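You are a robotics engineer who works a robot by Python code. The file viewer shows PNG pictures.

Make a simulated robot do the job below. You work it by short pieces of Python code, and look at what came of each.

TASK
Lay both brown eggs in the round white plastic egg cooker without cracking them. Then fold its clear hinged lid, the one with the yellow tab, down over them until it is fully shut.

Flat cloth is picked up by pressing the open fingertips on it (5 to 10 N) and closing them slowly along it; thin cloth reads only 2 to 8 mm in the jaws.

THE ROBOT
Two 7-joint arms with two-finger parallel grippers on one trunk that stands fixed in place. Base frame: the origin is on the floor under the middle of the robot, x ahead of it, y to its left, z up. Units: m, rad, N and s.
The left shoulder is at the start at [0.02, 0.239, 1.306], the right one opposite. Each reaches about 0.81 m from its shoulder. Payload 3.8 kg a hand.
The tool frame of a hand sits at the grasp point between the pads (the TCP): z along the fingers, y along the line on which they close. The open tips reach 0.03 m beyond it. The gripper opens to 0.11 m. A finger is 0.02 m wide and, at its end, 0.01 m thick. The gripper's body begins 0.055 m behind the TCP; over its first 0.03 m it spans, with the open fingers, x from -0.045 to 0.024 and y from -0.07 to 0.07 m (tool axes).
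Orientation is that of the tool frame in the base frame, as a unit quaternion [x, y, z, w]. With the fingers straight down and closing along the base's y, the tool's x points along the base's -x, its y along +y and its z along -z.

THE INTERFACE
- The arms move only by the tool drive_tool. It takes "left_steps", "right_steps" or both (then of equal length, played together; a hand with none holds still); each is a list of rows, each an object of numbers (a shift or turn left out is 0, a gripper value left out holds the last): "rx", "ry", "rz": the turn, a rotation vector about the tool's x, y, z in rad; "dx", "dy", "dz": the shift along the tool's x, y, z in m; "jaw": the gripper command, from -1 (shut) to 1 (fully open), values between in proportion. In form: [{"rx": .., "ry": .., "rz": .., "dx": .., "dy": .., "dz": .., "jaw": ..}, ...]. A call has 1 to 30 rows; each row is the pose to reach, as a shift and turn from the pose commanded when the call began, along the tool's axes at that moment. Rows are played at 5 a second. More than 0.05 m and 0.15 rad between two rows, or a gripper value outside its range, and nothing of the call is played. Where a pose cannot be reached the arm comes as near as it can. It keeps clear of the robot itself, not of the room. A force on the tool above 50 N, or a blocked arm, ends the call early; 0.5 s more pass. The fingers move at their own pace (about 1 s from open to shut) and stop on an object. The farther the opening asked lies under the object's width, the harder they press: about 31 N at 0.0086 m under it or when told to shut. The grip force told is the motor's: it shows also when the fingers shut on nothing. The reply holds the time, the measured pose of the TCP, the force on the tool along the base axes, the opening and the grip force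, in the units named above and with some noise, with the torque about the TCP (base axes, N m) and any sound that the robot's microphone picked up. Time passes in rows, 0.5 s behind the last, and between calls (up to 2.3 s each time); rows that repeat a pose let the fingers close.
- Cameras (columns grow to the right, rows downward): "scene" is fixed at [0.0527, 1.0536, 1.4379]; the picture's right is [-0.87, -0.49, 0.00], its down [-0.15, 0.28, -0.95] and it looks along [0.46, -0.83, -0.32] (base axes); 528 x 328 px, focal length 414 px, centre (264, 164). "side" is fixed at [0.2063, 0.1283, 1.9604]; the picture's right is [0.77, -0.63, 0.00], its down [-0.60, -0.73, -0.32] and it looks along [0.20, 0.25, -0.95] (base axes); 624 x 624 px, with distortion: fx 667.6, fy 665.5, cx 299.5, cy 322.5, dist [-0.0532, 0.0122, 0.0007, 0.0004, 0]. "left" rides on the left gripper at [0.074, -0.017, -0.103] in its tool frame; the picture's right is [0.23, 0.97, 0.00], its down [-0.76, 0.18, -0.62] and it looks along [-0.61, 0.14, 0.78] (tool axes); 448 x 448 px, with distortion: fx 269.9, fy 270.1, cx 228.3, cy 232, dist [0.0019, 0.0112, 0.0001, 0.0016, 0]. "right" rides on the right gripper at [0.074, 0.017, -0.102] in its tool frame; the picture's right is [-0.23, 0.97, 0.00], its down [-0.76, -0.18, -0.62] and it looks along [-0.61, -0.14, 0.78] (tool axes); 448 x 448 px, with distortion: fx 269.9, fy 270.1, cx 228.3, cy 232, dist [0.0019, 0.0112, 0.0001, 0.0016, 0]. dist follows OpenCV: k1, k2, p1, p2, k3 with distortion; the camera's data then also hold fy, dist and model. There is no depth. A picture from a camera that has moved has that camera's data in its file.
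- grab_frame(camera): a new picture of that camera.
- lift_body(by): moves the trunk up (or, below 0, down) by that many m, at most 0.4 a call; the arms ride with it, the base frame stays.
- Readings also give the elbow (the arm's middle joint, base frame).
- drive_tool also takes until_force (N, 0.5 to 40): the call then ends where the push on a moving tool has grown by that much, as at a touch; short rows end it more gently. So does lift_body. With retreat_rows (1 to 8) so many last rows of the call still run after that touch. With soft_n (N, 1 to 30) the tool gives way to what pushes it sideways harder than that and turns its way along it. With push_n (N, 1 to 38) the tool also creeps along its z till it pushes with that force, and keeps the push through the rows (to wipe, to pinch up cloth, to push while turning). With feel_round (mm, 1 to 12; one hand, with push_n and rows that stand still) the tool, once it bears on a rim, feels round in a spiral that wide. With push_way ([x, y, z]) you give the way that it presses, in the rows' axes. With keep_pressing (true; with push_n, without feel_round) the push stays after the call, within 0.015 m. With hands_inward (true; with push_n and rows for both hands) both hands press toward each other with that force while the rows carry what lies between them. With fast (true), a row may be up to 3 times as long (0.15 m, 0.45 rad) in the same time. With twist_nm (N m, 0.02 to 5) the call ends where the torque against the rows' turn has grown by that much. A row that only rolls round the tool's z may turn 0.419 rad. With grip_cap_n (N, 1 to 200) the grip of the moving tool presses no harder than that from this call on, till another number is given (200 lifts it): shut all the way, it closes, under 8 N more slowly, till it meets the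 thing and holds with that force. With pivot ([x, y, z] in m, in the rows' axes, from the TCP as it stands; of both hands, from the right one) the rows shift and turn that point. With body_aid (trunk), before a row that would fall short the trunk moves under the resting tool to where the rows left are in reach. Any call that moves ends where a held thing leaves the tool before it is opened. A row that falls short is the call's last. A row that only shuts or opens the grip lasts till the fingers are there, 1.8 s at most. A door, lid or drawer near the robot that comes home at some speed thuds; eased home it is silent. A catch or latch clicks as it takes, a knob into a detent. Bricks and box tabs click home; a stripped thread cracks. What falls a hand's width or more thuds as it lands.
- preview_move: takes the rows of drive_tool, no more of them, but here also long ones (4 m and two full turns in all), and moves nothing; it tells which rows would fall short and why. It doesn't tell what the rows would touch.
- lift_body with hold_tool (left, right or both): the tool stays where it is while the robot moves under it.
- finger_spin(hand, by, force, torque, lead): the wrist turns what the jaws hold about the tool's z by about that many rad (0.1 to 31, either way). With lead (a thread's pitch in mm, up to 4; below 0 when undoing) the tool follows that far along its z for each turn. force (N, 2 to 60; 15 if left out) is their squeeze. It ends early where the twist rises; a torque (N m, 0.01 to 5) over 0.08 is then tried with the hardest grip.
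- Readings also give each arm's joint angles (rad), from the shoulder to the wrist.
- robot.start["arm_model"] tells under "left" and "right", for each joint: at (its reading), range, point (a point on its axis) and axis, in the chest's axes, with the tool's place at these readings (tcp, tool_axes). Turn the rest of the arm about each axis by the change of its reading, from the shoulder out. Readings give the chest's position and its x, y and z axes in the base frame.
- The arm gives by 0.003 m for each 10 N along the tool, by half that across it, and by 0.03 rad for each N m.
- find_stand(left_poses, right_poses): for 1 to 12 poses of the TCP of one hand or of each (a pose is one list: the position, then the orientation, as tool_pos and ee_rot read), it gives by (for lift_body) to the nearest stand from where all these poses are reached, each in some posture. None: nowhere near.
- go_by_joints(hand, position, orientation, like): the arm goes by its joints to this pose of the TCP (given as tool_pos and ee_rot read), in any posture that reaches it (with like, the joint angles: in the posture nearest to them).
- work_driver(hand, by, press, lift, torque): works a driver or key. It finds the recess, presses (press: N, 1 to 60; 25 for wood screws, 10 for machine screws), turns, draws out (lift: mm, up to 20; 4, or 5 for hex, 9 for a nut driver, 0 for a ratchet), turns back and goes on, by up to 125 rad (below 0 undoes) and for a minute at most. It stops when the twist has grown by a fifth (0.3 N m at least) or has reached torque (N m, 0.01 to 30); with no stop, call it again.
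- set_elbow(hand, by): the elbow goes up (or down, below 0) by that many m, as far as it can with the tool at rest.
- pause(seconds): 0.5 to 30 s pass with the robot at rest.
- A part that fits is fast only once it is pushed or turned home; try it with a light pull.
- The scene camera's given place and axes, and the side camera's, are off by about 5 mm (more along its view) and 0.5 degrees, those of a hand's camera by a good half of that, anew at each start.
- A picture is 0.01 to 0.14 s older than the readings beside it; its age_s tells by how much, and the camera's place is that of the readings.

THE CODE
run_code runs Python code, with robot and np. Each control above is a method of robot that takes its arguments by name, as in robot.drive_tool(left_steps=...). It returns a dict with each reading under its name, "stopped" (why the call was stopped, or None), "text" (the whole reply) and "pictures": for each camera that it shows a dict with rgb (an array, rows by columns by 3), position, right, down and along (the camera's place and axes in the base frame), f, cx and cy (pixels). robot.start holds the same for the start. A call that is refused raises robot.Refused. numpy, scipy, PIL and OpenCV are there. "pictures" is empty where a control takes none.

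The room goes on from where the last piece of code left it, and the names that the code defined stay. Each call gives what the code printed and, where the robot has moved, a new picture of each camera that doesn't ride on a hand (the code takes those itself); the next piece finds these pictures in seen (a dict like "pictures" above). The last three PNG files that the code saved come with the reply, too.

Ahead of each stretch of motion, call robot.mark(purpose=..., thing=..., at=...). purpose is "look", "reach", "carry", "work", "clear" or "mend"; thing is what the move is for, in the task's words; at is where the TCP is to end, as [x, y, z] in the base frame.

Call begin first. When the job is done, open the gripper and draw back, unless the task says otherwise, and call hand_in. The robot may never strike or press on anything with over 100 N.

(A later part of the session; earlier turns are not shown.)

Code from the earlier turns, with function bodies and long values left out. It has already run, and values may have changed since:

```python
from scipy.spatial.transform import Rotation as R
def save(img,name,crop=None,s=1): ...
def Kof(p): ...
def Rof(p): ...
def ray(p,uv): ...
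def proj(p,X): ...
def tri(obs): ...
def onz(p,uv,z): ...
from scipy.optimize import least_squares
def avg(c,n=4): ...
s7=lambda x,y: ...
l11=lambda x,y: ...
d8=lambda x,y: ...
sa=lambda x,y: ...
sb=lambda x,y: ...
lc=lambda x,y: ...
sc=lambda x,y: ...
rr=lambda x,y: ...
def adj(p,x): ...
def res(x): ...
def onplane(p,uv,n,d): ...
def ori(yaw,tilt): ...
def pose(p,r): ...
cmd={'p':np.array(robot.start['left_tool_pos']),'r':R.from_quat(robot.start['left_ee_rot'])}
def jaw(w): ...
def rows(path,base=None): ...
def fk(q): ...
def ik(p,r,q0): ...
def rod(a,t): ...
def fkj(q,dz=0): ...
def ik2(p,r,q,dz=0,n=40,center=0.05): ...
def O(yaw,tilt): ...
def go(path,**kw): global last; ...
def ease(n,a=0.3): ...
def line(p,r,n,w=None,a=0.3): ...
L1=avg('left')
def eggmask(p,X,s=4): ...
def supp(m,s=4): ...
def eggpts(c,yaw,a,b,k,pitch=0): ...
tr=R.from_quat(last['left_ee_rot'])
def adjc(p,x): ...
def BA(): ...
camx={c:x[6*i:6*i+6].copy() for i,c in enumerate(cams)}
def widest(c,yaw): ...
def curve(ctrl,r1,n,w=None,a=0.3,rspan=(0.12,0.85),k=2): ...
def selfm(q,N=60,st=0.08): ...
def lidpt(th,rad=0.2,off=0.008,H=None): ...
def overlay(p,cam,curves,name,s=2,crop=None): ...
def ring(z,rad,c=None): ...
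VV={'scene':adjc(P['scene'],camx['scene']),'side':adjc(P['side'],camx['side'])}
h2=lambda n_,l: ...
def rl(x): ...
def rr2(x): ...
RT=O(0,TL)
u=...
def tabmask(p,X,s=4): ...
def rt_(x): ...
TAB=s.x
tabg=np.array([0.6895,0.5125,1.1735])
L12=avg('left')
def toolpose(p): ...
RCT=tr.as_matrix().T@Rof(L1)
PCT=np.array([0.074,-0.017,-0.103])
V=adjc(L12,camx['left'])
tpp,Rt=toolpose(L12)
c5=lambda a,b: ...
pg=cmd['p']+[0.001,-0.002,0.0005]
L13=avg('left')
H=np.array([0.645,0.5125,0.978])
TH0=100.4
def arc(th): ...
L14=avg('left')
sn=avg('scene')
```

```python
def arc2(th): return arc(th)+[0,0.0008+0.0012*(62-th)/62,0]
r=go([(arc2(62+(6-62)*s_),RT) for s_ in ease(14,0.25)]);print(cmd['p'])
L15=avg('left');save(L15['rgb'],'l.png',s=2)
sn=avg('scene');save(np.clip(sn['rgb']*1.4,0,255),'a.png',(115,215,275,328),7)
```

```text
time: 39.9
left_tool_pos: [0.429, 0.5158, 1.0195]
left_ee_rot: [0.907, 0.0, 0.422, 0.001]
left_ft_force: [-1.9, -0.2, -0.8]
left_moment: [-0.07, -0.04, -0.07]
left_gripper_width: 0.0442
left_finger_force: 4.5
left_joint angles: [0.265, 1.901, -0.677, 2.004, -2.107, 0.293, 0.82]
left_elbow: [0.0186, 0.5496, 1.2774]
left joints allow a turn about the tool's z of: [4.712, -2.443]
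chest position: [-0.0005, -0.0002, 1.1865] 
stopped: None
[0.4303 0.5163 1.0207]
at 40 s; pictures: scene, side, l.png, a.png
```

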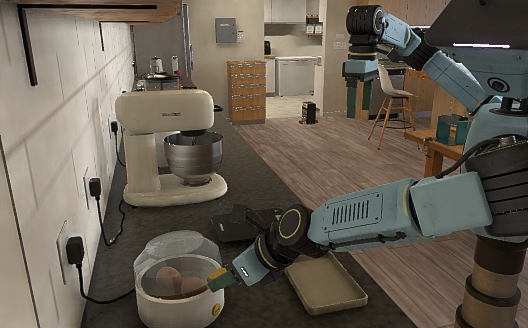

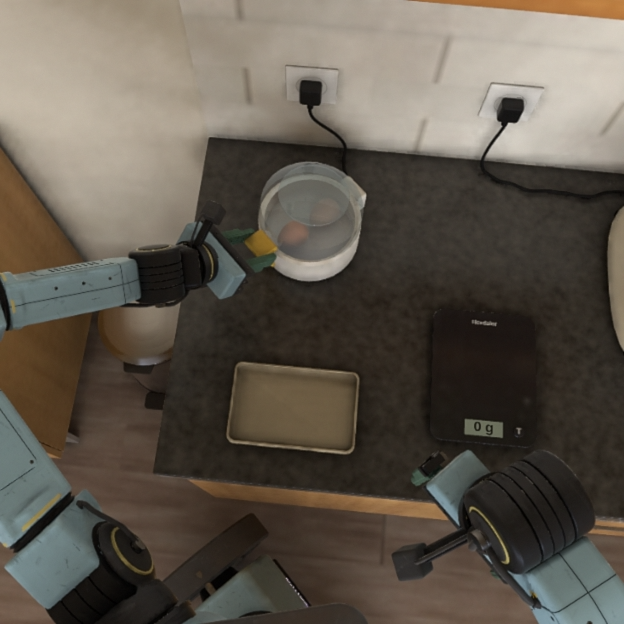

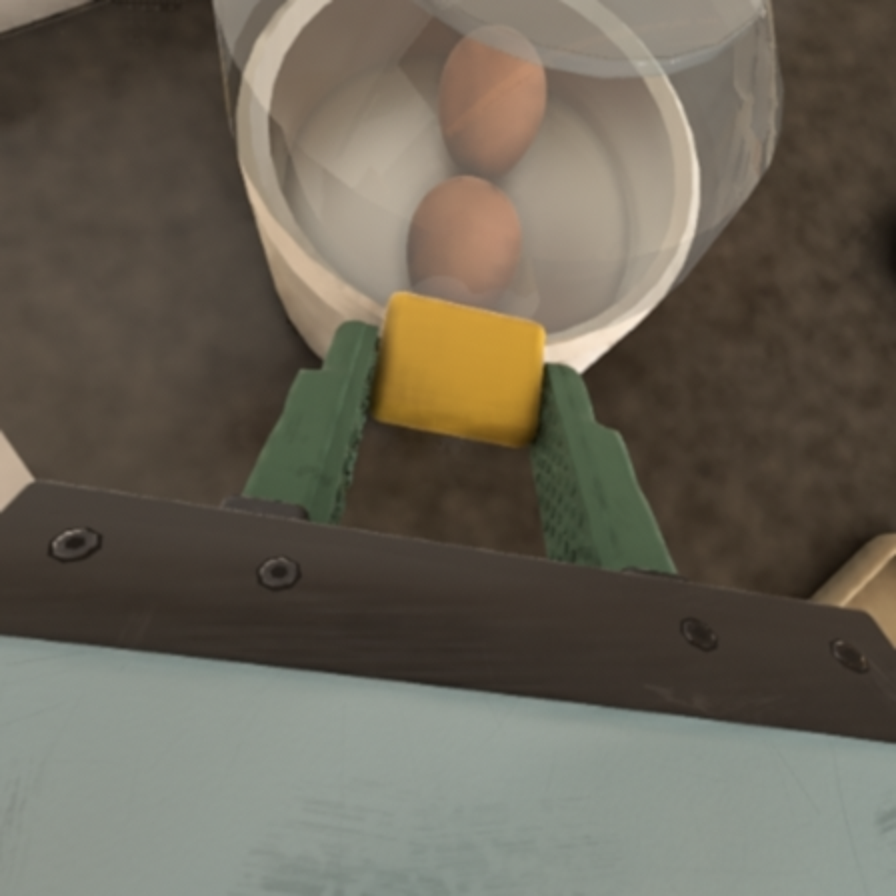

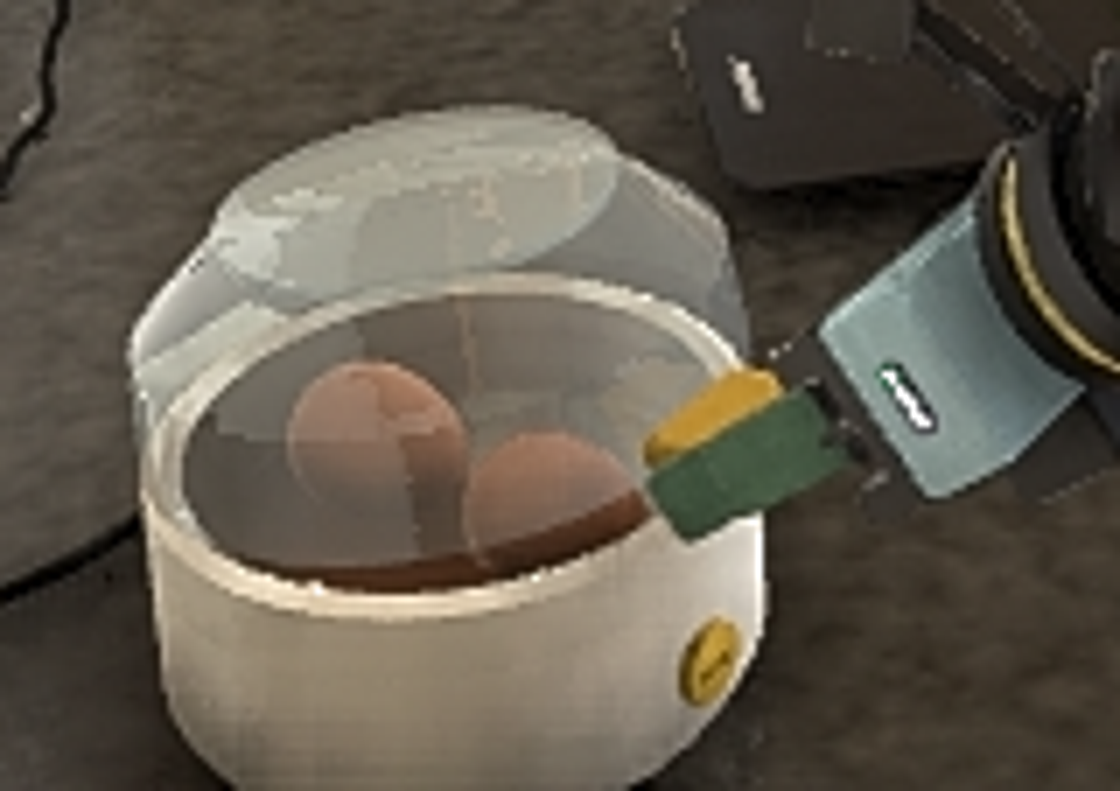

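```python
r=go([(arc2(t)+[-0.0005,0,0],RT) for t in [4.7,3.4,2.3,1.5,0.8,0.2,-0.4,-1.0,-1.6]],until_force=4);print(cmd['p'])
L16=avg('left');save(L16['rgb'],'l.png',s=2)
sn=avg('scene');save(np.clip(sn['rgb']*1.4,0,255),'a.png',(115,215,275,328),7)
```

```text
time: 42.2
left_tool_pos: [0.4287, 0.515, 0.9973]
left_ee_rot: [0.906, -0.001, 0.423, 0.002]
left_ft_force: [0.2, -0.4, 0.3]
left_moment: [-0.03, -0.04, -0.04]
left_gripper_width: 0.0441
left_finger_force: 4.0
left_joint angles: [0.318, 1.845, -0.754, 1.993, -2.208, 0.295, 0.864]
left_elbow: [0.0194, 0.5527, 1.2566]
left joints allow a turn about the tool's z of: [4.538, -2.443]
chest position: [-0.0004, -0.0004, 1.1865]
heard: thud
stopped in row 9 (left hand): the force on the tool changed by as much as was asked; the commanded pose now lies on the row's line, as far along as the tool got 
stopped: stopped in row 9 (left hand): the force on the tool changed by as much as was asked; the commanded pose now lies on the row's line, as far along as the tool got
[0.4287 0.515  0.9973]
at 42 s; pictures: scene, side, l.png, a.png
```

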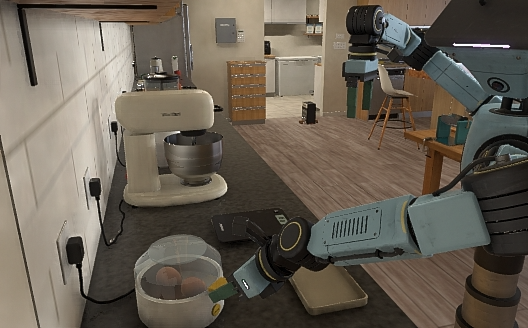

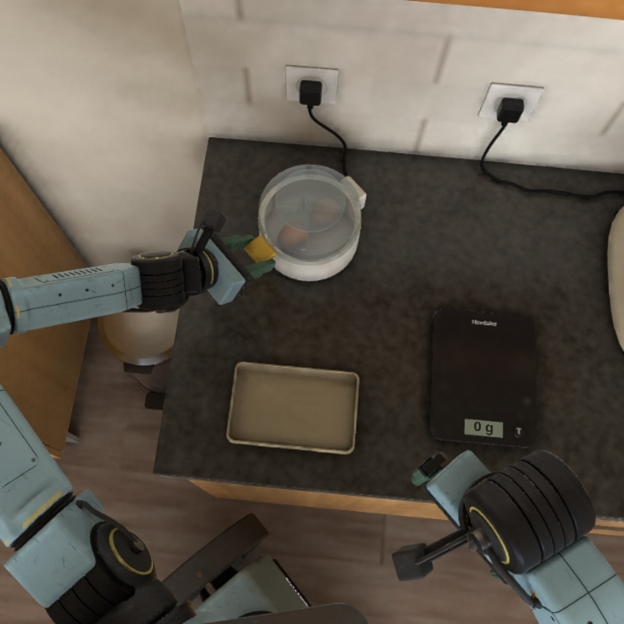

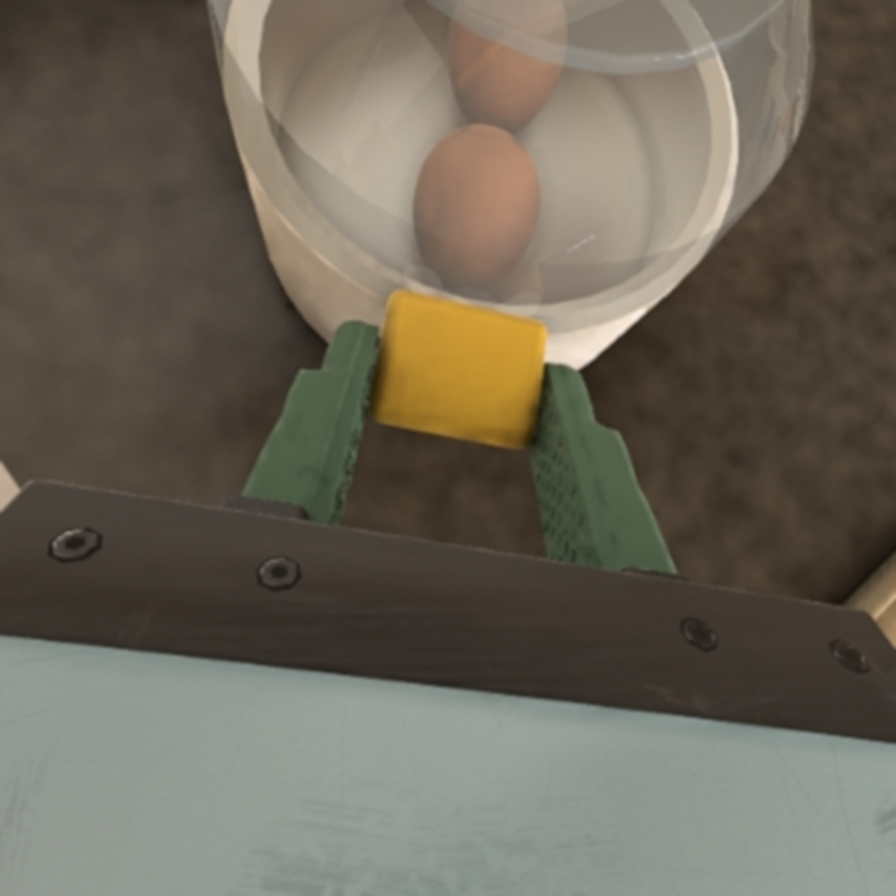

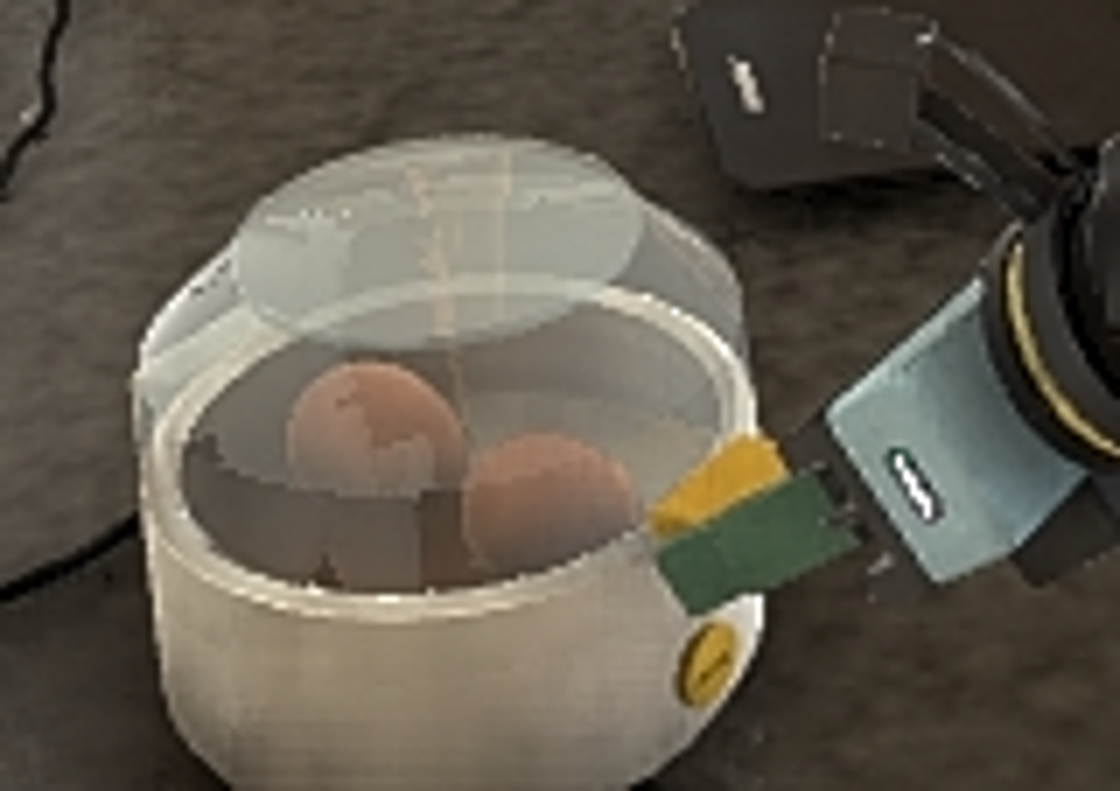

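```python
cmd['r']=RT;p0=cmd['p'].copy();pe=p0+np.array([-0.07,-0.01,0.11])
path=line(pe,RT,6,w=0.11,a=0.35)
print(robot.preview_move(left_steps=rows(path))['text'])
robot.mark(purpose='clear',thing='clear hinged lid with the yellow tab',at=list(map(float,pe)))
go([(p0,RT,0.066)])
r=go(path)
L17=avg('left');save(L17['rgb'],'l.png',s=2)
sn=avg('scene');save(np.clip(sn['rgb']*1.4,0,255),'a.png',(115,215,275,328),7)
sd=avg('side');save(sd['rgb'],'b.png',(235,155,375,290),7)
for k,p,c in (('scene',sn,'scene'),('side',sd,'side'),('L11',L17,'left')): VV[k]=adjc(p,camx[c])
tcs=H+R.from_euler('y',-TH0,degrees=True).apply(TAB[:3]-H);print('expected',tcs)
ST={k:supp(tabmask(VV[k],tcs)) for k in('scene','L11')}
u=np.array([-1.,0,0]);nn=np.array([0,0,1.])
s=least_squares(rt_,np.r_[tcs,0.035,0.043,0.008]);print(s.x,np.std(s.fun))
```

```text
every row is in reach
time: 42.7
left_tool_pos: [0.4288, 0.5158, 0.9976]
left_ee_rot: [0.906, -0.001, 0.423, 0.002]
left_ft_force: [0.1, 0.3, 0.2]
left_mean force: [-0.41, -0.06, -0.27]
left_moment: [-0.03, 0.01, 0.02]
left_gripper_width: 0.0662
left_finger_force: 0.2
left_joint angles: [0.312, 1.843, -0.747, 1.988, -2.201, 0.295, 0.857]
left_elbow: [0.0209, 0.5556, 1.2549]
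left joints allow a turn about the tool's z of: [4.538, -2.443]
chest position: [-0.0003, -0.0003, 1.1865] 
stopped: None
time: 44.4
left_tool_pos: [0.3577, 0.5067, 1.1079]
left_ee_rot: [0.906, -0.001, 0.424, 0.002]
left_ft_force: [-0.3, -0.1, 0.0]
left_moment: [0.0, 0.01, -0.02]
left_gripper_width: 0.1099
left_finger_force: 0.1
left_joint angles: [0.213, 2.466, -0.813, 2.208, -1.88, -0.113, 0.881]
left_elbow: [-0.0095, 0.4565, 1.4217]
left joints allow a turn about the tool's z of: [4.712, -2.269]
chest position: [-0.0005, -0.0003, 1.1864] 
stopped: None
expected [0.4485 0.5125 0.9864]
[0.4467 0.5143 0.9879 0.0344 0.043  0.0088] 0.5525435824348927
at 44 s; pictures: scene, side, l.png, a.png, b.png
```

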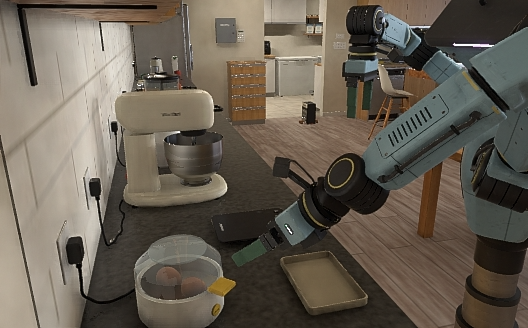

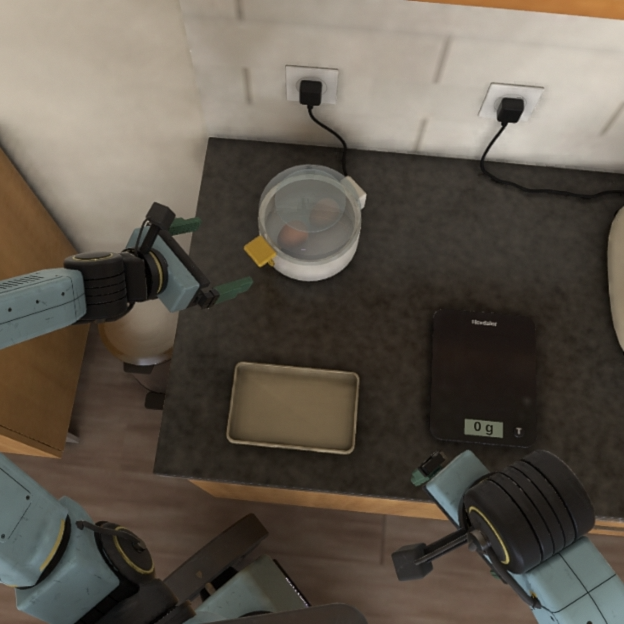

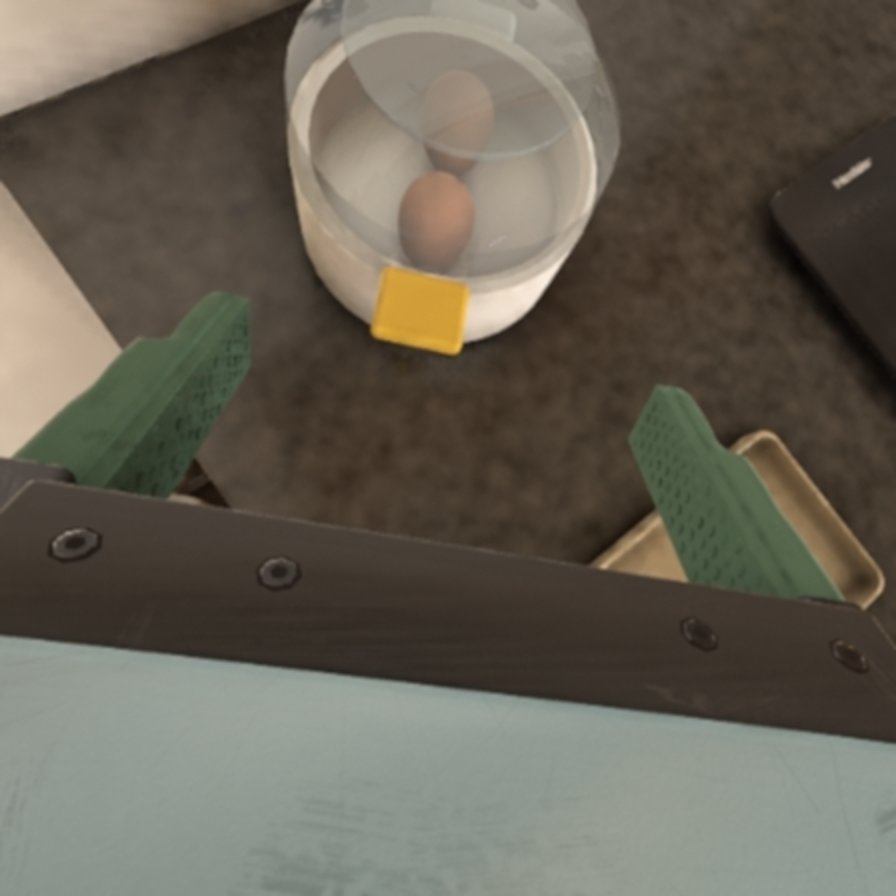

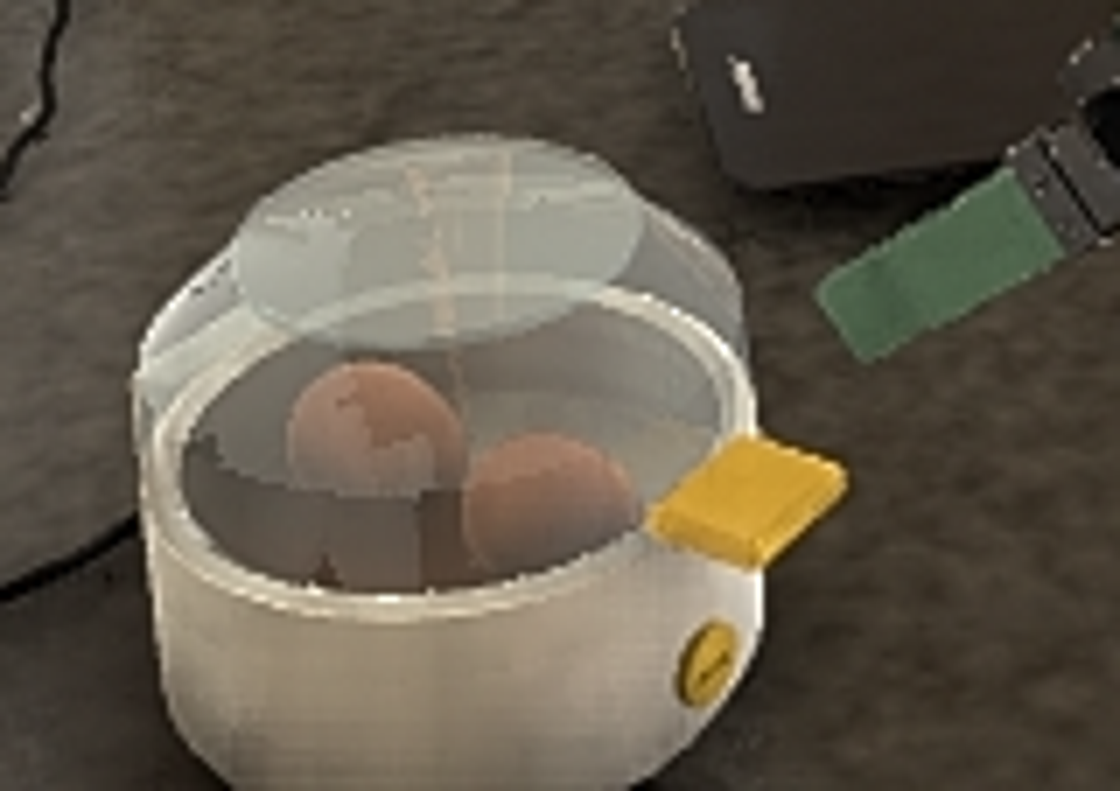

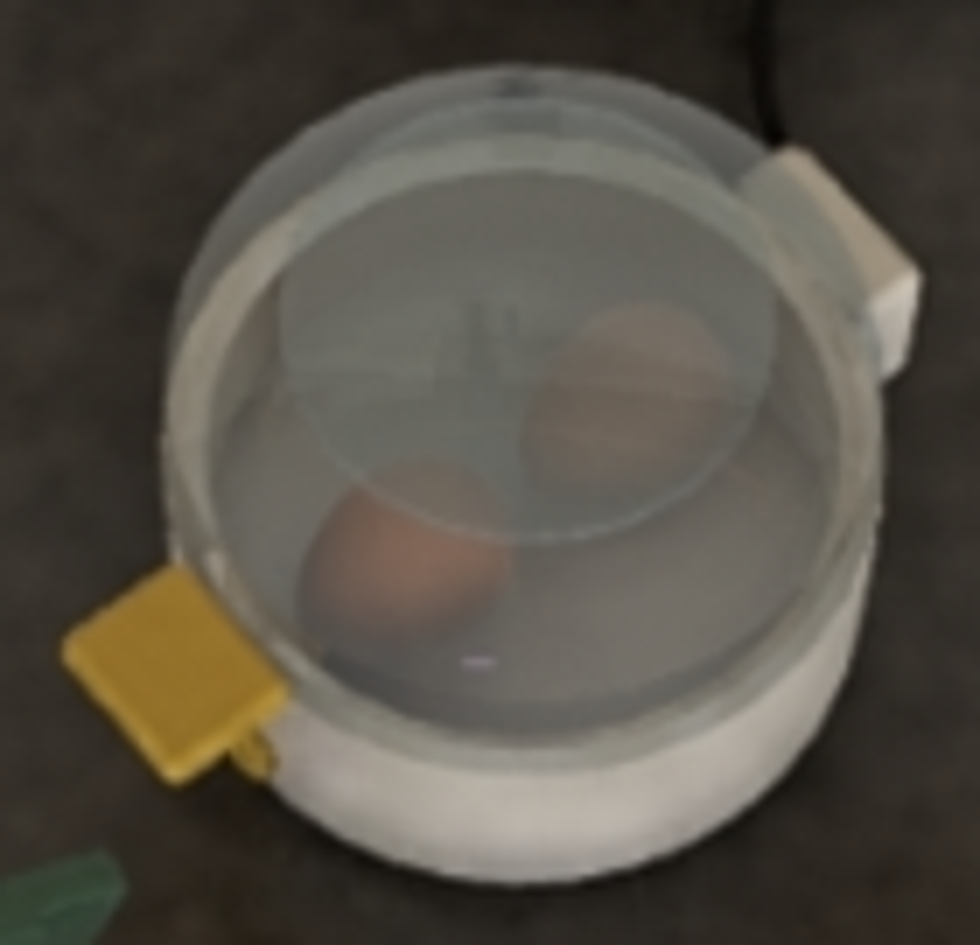

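Request:
hand_in()

```text
Handed in.
```

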